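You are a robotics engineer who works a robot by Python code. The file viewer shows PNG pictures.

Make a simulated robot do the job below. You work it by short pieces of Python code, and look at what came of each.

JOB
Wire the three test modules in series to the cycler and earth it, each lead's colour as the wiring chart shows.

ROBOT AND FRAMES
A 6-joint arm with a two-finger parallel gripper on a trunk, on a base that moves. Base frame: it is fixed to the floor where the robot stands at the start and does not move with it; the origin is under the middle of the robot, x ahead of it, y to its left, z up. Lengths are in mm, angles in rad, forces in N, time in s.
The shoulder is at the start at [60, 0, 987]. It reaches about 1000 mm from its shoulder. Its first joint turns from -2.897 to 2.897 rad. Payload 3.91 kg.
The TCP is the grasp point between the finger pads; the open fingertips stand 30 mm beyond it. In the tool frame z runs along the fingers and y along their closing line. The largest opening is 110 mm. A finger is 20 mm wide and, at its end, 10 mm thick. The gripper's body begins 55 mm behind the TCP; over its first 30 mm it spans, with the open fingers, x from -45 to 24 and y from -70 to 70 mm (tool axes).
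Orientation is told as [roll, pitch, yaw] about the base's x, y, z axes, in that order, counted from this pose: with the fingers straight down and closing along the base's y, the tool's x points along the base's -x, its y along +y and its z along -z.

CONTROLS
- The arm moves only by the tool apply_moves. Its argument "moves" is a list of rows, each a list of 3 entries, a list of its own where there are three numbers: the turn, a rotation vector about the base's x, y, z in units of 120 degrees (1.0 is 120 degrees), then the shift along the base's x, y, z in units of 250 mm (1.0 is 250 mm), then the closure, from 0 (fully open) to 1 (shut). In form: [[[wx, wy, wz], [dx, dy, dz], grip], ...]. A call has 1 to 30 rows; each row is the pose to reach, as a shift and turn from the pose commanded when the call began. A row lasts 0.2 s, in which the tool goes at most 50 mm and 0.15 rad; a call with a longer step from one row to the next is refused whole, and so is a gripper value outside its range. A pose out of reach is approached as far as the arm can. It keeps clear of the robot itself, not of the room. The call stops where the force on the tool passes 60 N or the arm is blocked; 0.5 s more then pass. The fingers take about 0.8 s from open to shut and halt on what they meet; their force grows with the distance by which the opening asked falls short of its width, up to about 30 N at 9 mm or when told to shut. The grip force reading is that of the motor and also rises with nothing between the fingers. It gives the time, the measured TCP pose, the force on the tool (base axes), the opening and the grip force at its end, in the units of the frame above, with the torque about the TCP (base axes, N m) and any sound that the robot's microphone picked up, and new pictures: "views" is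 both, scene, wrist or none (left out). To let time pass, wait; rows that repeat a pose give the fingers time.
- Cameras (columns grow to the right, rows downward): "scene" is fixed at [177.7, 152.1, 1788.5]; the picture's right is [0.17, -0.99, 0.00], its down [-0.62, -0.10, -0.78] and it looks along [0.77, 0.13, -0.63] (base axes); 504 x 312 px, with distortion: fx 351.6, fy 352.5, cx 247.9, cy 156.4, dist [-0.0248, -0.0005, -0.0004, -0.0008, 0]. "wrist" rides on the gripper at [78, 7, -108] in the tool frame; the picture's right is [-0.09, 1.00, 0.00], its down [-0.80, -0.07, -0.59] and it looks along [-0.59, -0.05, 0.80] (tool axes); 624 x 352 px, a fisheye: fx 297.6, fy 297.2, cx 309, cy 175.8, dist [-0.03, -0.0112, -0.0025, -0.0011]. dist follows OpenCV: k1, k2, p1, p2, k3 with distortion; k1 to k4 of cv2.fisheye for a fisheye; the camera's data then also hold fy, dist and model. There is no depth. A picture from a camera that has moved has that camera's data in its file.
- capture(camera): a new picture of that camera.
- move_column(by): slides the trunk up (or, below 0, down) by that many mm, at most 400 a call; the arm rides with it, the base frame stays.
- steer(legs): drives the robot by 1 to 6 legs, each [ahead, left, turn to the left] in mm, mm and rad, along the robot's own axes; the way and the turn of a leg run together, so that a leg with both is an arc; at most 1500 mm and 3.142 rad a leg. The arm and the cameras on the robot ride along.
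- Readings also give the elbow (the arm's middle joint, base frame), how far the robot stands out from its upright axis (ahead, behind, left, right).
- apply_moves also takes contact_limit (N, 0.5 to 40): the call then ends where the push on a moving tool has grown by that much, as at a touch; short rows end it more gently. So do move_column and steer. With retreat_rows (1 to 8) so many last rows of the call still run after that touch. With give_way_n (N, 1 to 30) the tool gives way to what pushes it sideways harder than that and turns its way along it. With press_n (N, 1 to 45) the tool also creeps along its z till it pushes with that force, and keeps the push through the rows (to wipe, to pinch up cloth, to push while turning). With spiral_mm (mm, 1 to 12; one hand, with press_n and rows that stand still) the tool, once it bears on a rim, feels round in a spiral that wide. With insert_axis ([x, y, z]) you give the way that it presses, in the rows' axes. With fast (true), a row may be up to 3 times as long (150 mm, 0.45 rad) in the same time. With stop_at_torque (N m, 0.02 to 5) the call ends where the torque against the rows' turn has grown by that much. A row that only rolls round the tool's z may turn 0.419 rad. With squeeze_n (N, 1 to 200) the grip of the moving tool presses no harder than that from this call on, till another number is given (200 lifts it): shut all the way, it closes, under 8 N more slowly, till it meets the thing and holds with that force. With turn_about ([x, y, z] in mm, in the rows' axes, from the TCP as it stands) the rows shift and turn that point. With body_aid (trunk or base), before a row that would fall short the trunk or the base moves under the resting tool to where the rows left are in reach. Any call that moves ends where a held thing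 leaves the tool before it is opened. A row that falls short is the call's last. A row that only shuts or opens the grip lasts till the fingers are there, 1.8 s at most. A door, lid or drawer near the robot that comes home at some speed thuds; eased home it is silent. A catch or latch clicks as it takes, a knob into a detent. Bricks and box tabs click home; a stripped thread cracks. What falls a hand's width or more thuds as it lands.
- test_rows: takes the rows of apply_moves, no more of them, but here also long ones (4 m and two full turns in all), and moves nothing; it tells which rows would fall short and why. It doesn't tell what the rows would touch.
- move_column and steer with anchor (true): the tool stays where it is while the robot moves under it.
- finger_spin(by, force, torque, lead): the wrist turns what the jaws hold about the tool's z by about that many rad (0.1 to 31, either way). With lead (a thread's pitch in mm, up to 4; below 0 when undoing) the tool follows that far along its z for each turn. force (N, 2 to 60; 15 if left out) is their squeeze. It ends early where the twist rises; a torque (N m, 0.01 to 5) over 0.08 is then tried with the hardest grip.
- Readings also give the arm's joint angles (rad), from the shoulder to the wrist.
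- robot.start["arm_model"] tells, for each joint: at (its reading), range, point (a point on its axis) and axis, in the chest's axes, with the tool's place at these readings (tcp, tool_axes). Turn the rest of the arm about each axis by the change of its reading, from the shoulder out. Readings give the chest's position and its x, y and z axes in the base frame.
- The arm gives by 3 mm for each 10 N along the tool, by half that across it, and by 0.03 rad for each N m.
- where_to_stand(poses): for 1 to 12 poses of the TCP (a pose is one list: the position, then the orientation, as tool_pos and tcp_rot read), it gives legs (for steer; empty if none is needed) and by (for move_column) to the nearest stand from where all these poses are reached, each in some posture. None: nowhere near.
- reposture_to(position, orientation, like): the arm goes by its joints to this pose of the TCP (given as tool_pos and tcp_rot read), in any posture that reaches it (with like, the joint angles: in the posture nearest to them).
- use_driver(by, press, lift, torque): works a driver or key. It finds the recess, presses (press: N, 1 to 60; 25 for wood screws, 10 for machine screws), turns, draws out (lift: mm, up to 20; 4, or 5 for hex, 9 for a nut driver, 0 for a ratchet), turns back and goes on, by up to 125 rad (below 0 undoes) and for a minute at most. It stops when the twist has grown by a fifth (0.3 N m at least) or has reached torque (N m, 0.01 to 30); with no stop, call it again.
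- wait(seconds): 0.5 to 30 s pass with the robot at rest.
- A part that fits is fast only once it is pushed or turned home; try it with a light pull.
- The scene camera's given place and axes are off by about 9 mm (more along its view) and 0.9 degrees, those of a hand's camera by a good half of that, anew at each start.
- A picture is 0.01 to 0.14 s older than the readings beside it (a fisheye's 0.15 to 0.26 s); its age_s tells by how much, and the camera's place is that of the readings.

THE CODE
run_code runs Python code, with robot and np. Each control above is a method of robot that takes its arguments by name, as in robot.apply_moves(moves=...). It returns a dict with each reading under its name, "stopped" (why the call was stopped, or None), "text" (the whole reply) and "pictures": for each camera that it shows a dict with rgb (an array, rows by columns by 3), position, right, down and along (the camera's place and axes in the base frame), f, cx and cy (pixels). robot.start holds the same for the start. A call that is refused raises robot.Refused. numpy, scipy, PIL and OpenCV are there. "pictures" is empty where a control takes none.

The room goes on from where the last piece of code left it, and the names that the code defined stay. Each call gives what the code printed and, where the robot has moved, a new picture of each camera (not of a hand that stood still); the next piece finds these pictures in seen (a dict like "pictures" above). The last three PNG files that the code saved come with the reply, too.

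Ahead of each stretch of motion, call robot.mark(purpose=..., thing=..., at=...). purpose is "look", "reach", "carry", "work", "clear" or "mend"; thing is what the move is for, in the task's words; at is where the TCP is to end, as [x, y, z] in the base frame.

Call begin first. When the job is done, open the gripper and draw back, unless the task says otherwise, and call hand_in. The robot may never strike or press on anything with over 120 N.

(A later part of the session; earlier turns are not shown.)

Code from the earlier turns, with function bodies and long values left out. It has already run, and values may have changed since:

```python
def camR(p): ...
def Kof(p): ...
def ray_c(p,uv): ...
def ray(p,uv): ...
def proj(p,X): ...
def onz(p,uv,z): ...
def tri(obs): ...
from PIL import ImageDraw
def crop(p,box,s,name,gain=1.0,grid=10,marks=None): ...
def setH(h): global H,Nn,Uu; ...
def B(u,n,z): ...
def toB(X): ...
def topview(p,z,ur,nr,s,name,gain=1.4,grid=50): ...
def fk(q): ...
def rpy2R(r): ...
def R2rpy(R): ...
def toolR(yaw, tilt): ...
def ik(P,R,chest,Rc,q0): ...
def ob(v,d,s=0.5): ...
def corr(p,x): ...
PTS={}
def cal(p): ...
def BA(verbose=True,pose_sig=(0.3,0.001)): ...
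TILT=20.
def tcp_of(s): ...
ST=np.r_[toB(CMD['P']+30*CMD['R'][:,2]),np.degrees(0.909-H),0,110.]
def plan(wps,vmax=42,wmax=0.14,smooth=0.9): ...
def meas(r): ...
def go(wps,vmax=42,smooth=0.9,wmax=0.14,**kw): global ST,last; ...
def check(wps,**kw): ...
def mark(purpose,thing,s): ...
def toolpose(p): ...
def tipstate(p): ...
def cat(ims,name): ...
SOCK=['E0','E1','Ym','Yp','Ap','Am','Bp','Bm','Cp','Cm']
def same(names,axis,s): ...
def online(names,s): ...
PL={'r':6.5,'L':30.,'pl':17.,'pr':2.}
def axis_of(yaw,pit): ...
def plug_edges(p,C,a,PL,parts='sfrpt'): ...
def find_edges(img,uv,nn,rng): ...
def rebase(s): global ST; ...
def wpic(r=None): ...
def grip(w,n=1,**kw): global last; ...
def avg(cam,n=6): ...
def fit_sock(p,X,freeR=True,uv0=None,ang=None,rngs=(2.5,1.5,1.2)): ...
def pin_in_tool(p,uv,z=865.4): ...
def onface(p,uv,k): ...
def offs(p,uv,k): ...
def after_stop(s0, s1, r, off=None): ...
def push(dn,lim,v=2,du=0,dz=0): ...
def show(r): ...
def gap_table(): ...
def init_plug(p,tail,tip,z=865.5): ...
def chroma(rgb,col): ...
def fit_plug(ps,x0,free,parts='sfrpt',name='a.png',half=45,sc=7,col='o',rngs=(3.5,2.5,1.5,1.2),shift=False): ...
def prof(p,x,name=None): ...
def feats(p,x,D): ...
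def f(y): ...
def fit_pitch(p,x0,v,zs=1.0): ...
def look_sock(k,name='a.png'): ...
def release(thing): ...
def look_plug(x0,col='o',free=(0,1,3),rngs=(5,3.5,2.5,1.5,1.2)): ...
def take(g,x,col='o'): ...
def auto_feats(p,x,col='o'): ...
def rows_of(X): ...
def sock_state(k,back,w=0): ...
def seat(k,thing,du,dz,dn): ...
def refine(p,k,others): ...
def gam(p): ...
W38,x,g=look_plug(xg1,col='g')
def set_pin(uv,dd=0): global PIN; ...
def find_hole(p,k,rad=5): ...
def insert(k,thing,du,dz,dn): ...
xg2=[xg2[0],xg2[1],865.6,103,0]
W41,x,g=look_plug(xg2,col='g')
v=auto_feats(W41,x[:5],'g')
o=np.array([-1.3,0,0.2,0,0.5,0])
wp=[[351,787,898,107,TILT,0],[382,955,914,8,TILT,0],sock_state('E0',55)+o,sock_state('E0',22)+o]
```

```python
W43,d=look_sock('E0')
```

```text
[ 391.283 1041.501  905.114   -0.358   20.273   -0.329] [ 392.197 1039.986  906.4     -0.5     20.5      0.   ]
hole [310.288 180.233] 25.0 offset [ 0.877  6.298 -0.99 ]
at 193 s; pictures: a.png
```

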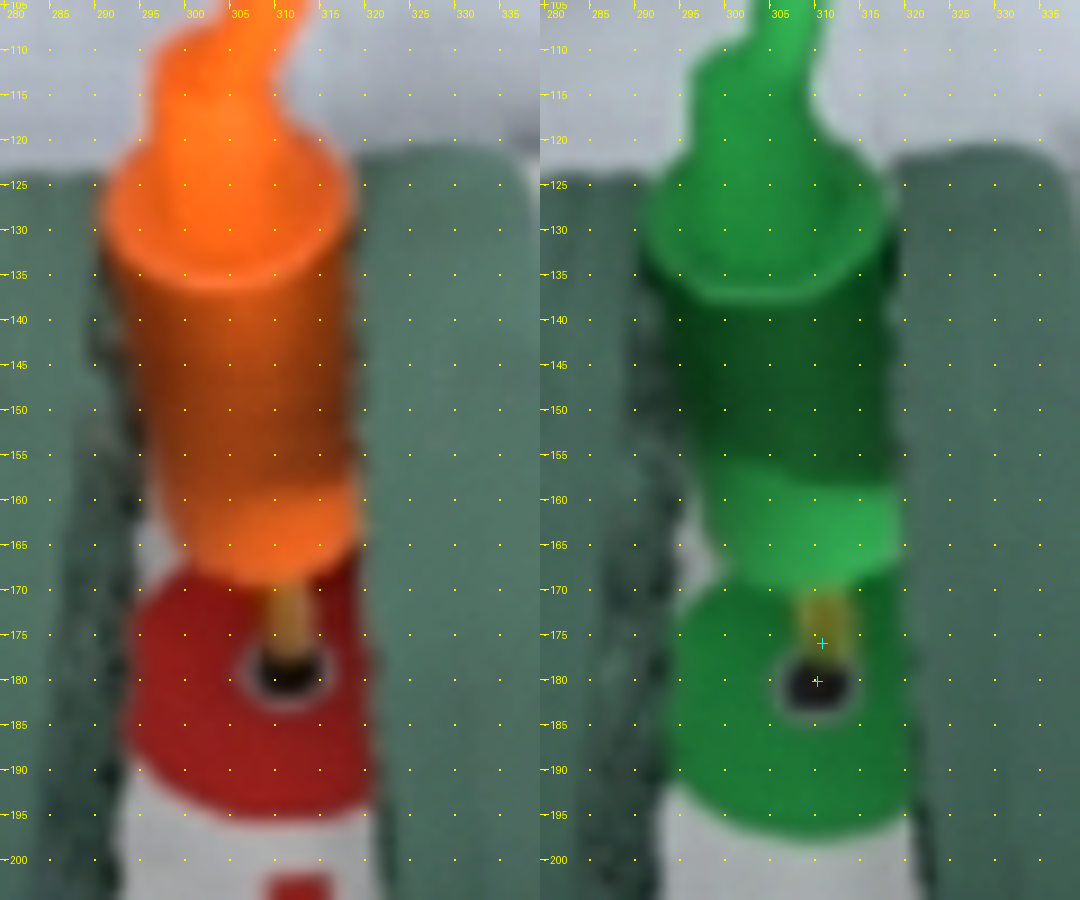

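```python
print(insert('E0','green earth lead',0.85,-0.6,22))
```

```text
t 194.6 tip [ 393.5 1052.5  904.7   -0.6   20.5   -0.3] F [ 1.6 -4.3  2.6] w 12.3 30.4 q [-0.667, 1.012, 0.0, 0.836, -0.267, 1.03, 0.794] stop None []
t 196.2 tip [ 395.  1060.8  906.1   -0.3   19.2   -0.6] F [  4.2 -34.1   2.5] w 12.3 29.8 q [-0.651, 1.052, 0.0, 0.749, -0.239, 1.094, 0.756] stop None ['heard: snap']
t 197.4 tip [ 393.4 1062.   904.4   -0.3   20.8   -0.1] F [-2.6  7.1  1.7] w 12.3 29.8 q [-0.66, 1.025, 0.0, 0.812, -0.264, 1.031, 0.782] stop None []
True
at 197 s; pictures: scene, wrist, a.png
```

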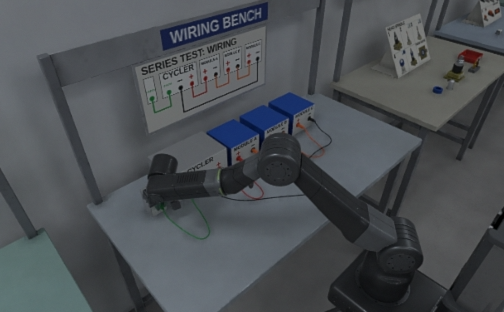

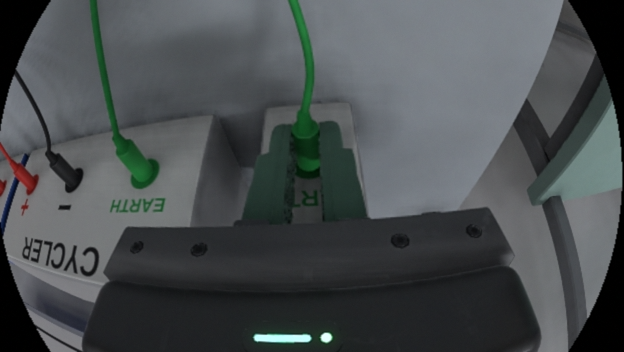

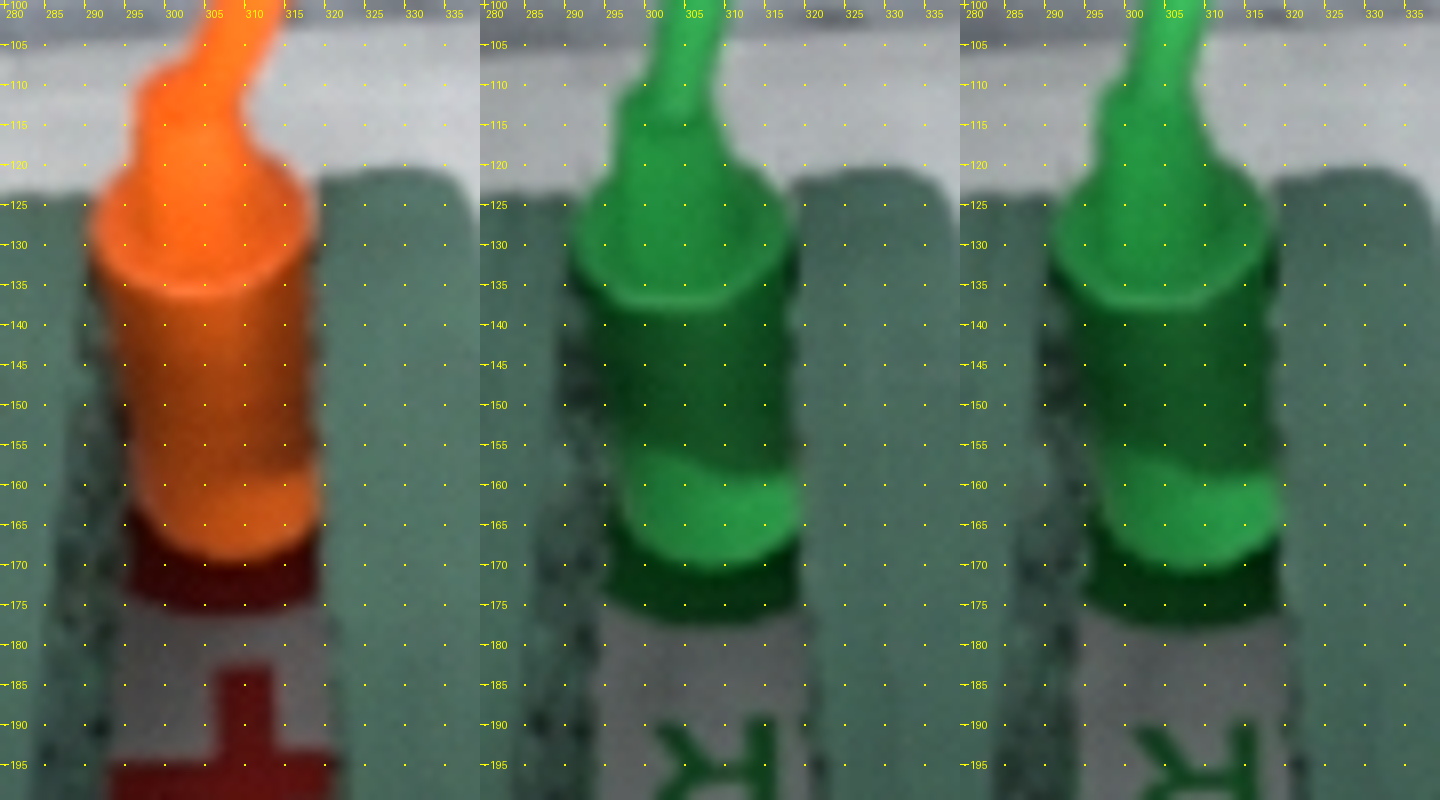

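```python
end=[780,800,1090,0,30,110]
mark('clear','green earth lead',end)
grip(31)
wp=[ST+[0,-15,55,0,0,0],end]
check(wp)
r=go(wp,vmax=[25,44])
```

```text
t 199.1 tip [ 394.2 1059.8  905.3   -0.2   20.7   -0.2] F [ 0.   0.4 -0.2] w 31.6 0.1 q [-0.66, 1.026, 0.0, 0.808, -0.265, 1.035, 0.782] stop None ['mean force: [0.64, 0.62, 0.05]']
16 rows; qmin [-0.668 -0.047  0.     0.815 -0.305  0.795  0.241] qmax [-0.172  1.014  0.     1.84  -0.121  1.075  0.783] err 0.0
every row is in reach
t 203.3 tip [ 782.4  801.4 1086.8   -0.2   29.9   -0.1] F [-0.5 -1.1 -0.1] w 109.5 0.1 q [-0.173, -0.038, 0.0, 1.84, -0.126, 0.833, 0.246] stop None []
at 203 s; pictures: scene, wrist
```

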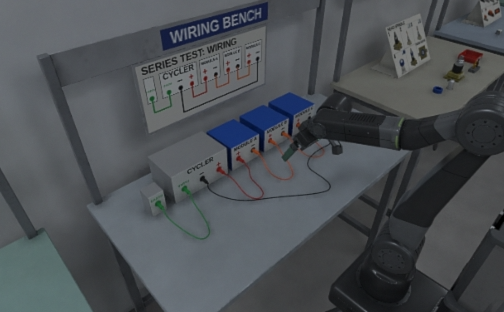

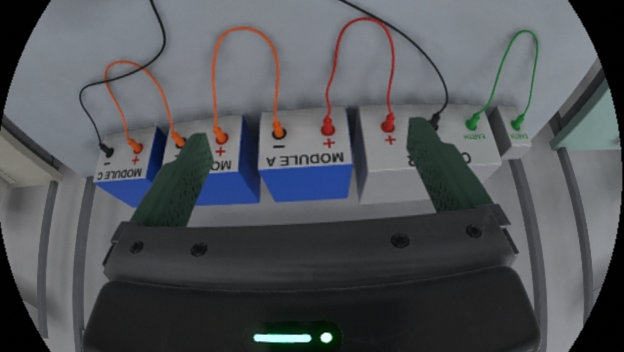

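```python
Wf=avg('wrist',5);Sf=avg('scene',5)
crop(Sf,(125,25,355,250),6,'a.png',1.6,grid=0)
crop(Wf,(60,0,560,230),3,None,1.5,grid=0).rotate(180).save('b.png')
ims=[]
for k in SOCK:
    C=PTS[k]-14*Nn;uv=plug_edges(cal(Wf),C,Nn,PL,'sfr')[0];c=uv.mean(0).astype(int);box=(c[0]-16,c[1]-20,c[0]+16,c[1]+20)
    im=crop(Wf,box,5,None,1.6,grid=0);d=ImageDraw.Draw(im);d.text((2,2),k,fill=(255,255,0))
    for a,b in (uv-box[:2]+.5)*5: d.point([(a,b),(a+1,b)],fill=(0,255,255))
    ims.append(im)
cat(ims,'c.png')
```

```text
at 203 s; pictures: a.png, b.png, c.png
```

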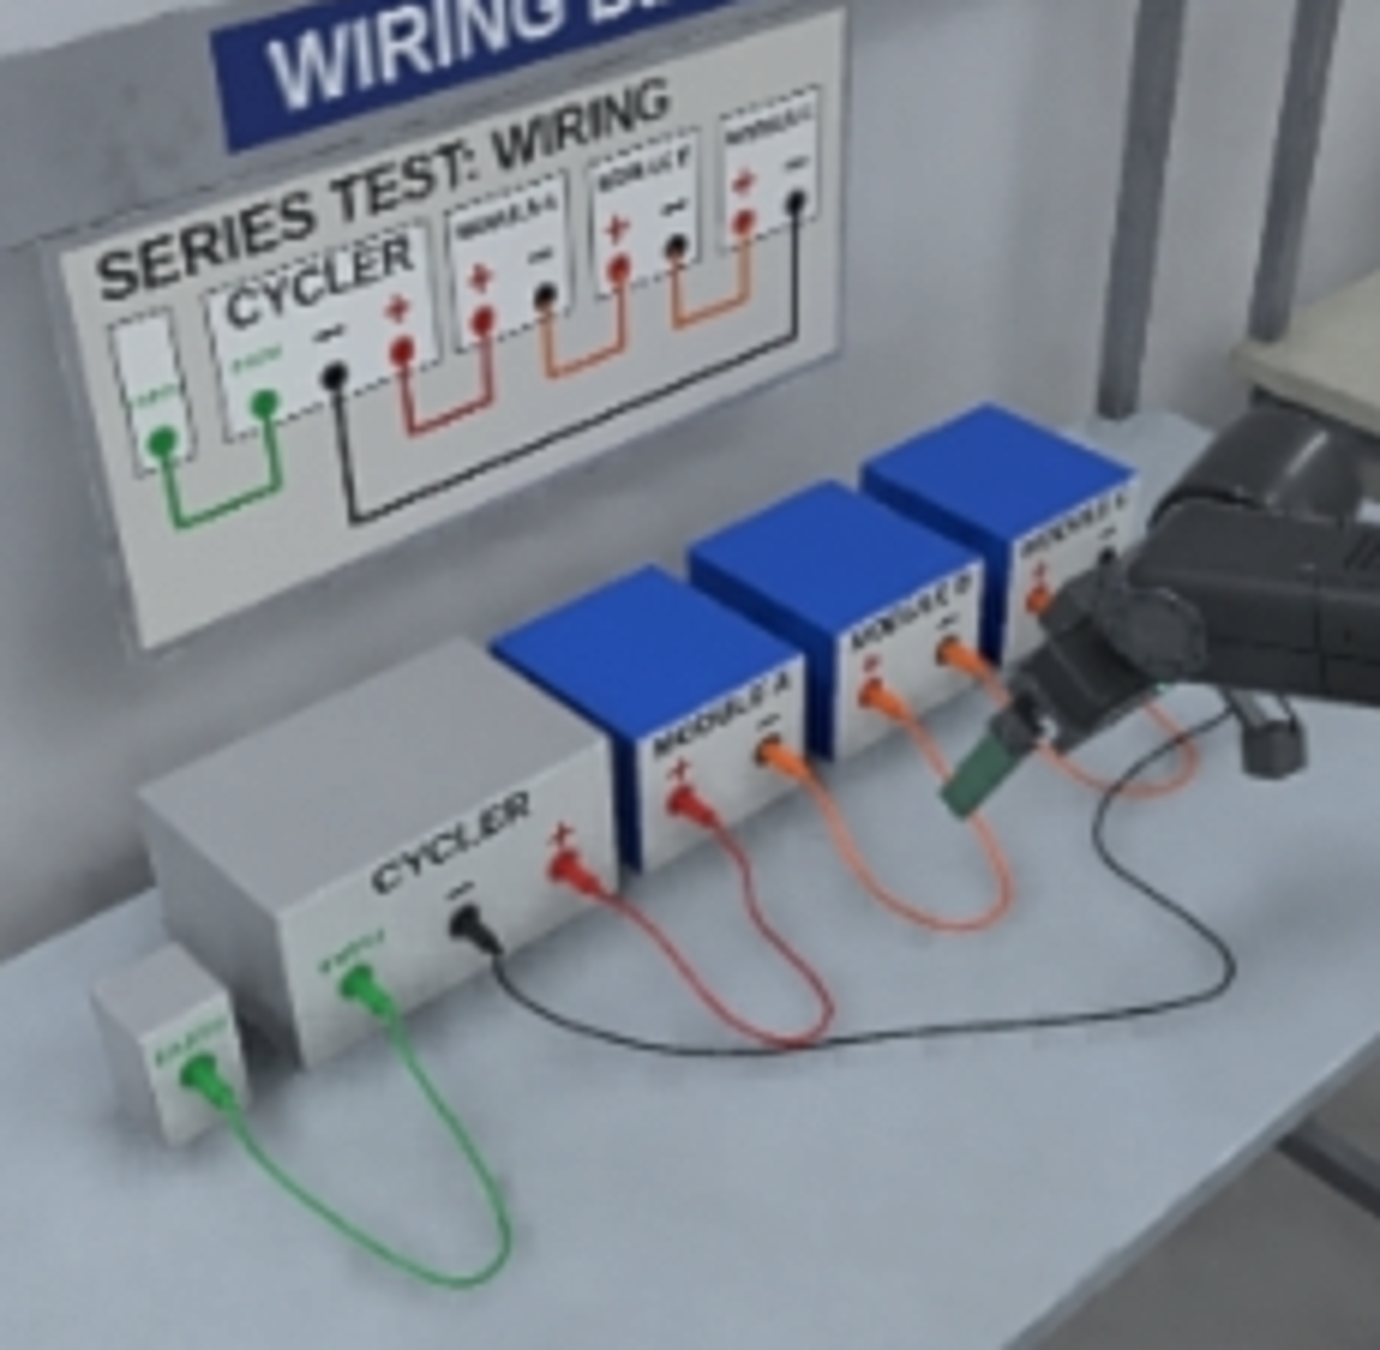

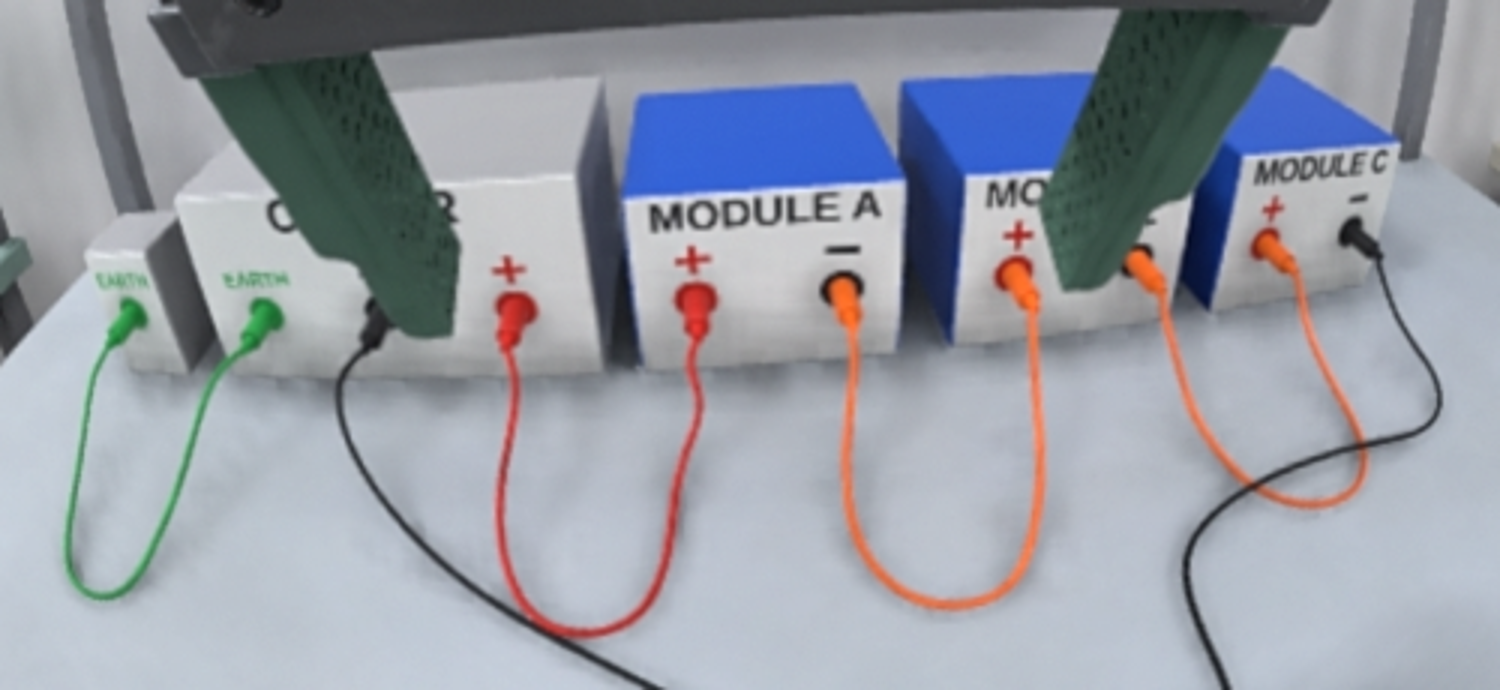

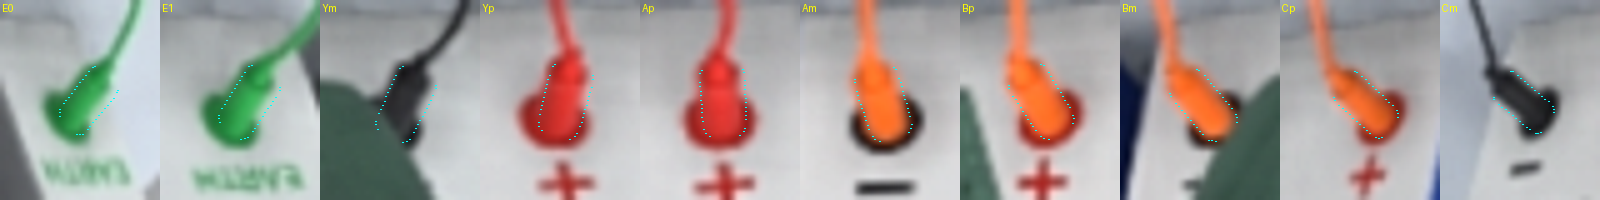

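Request:
hand_in()

```text
Handed in.
```

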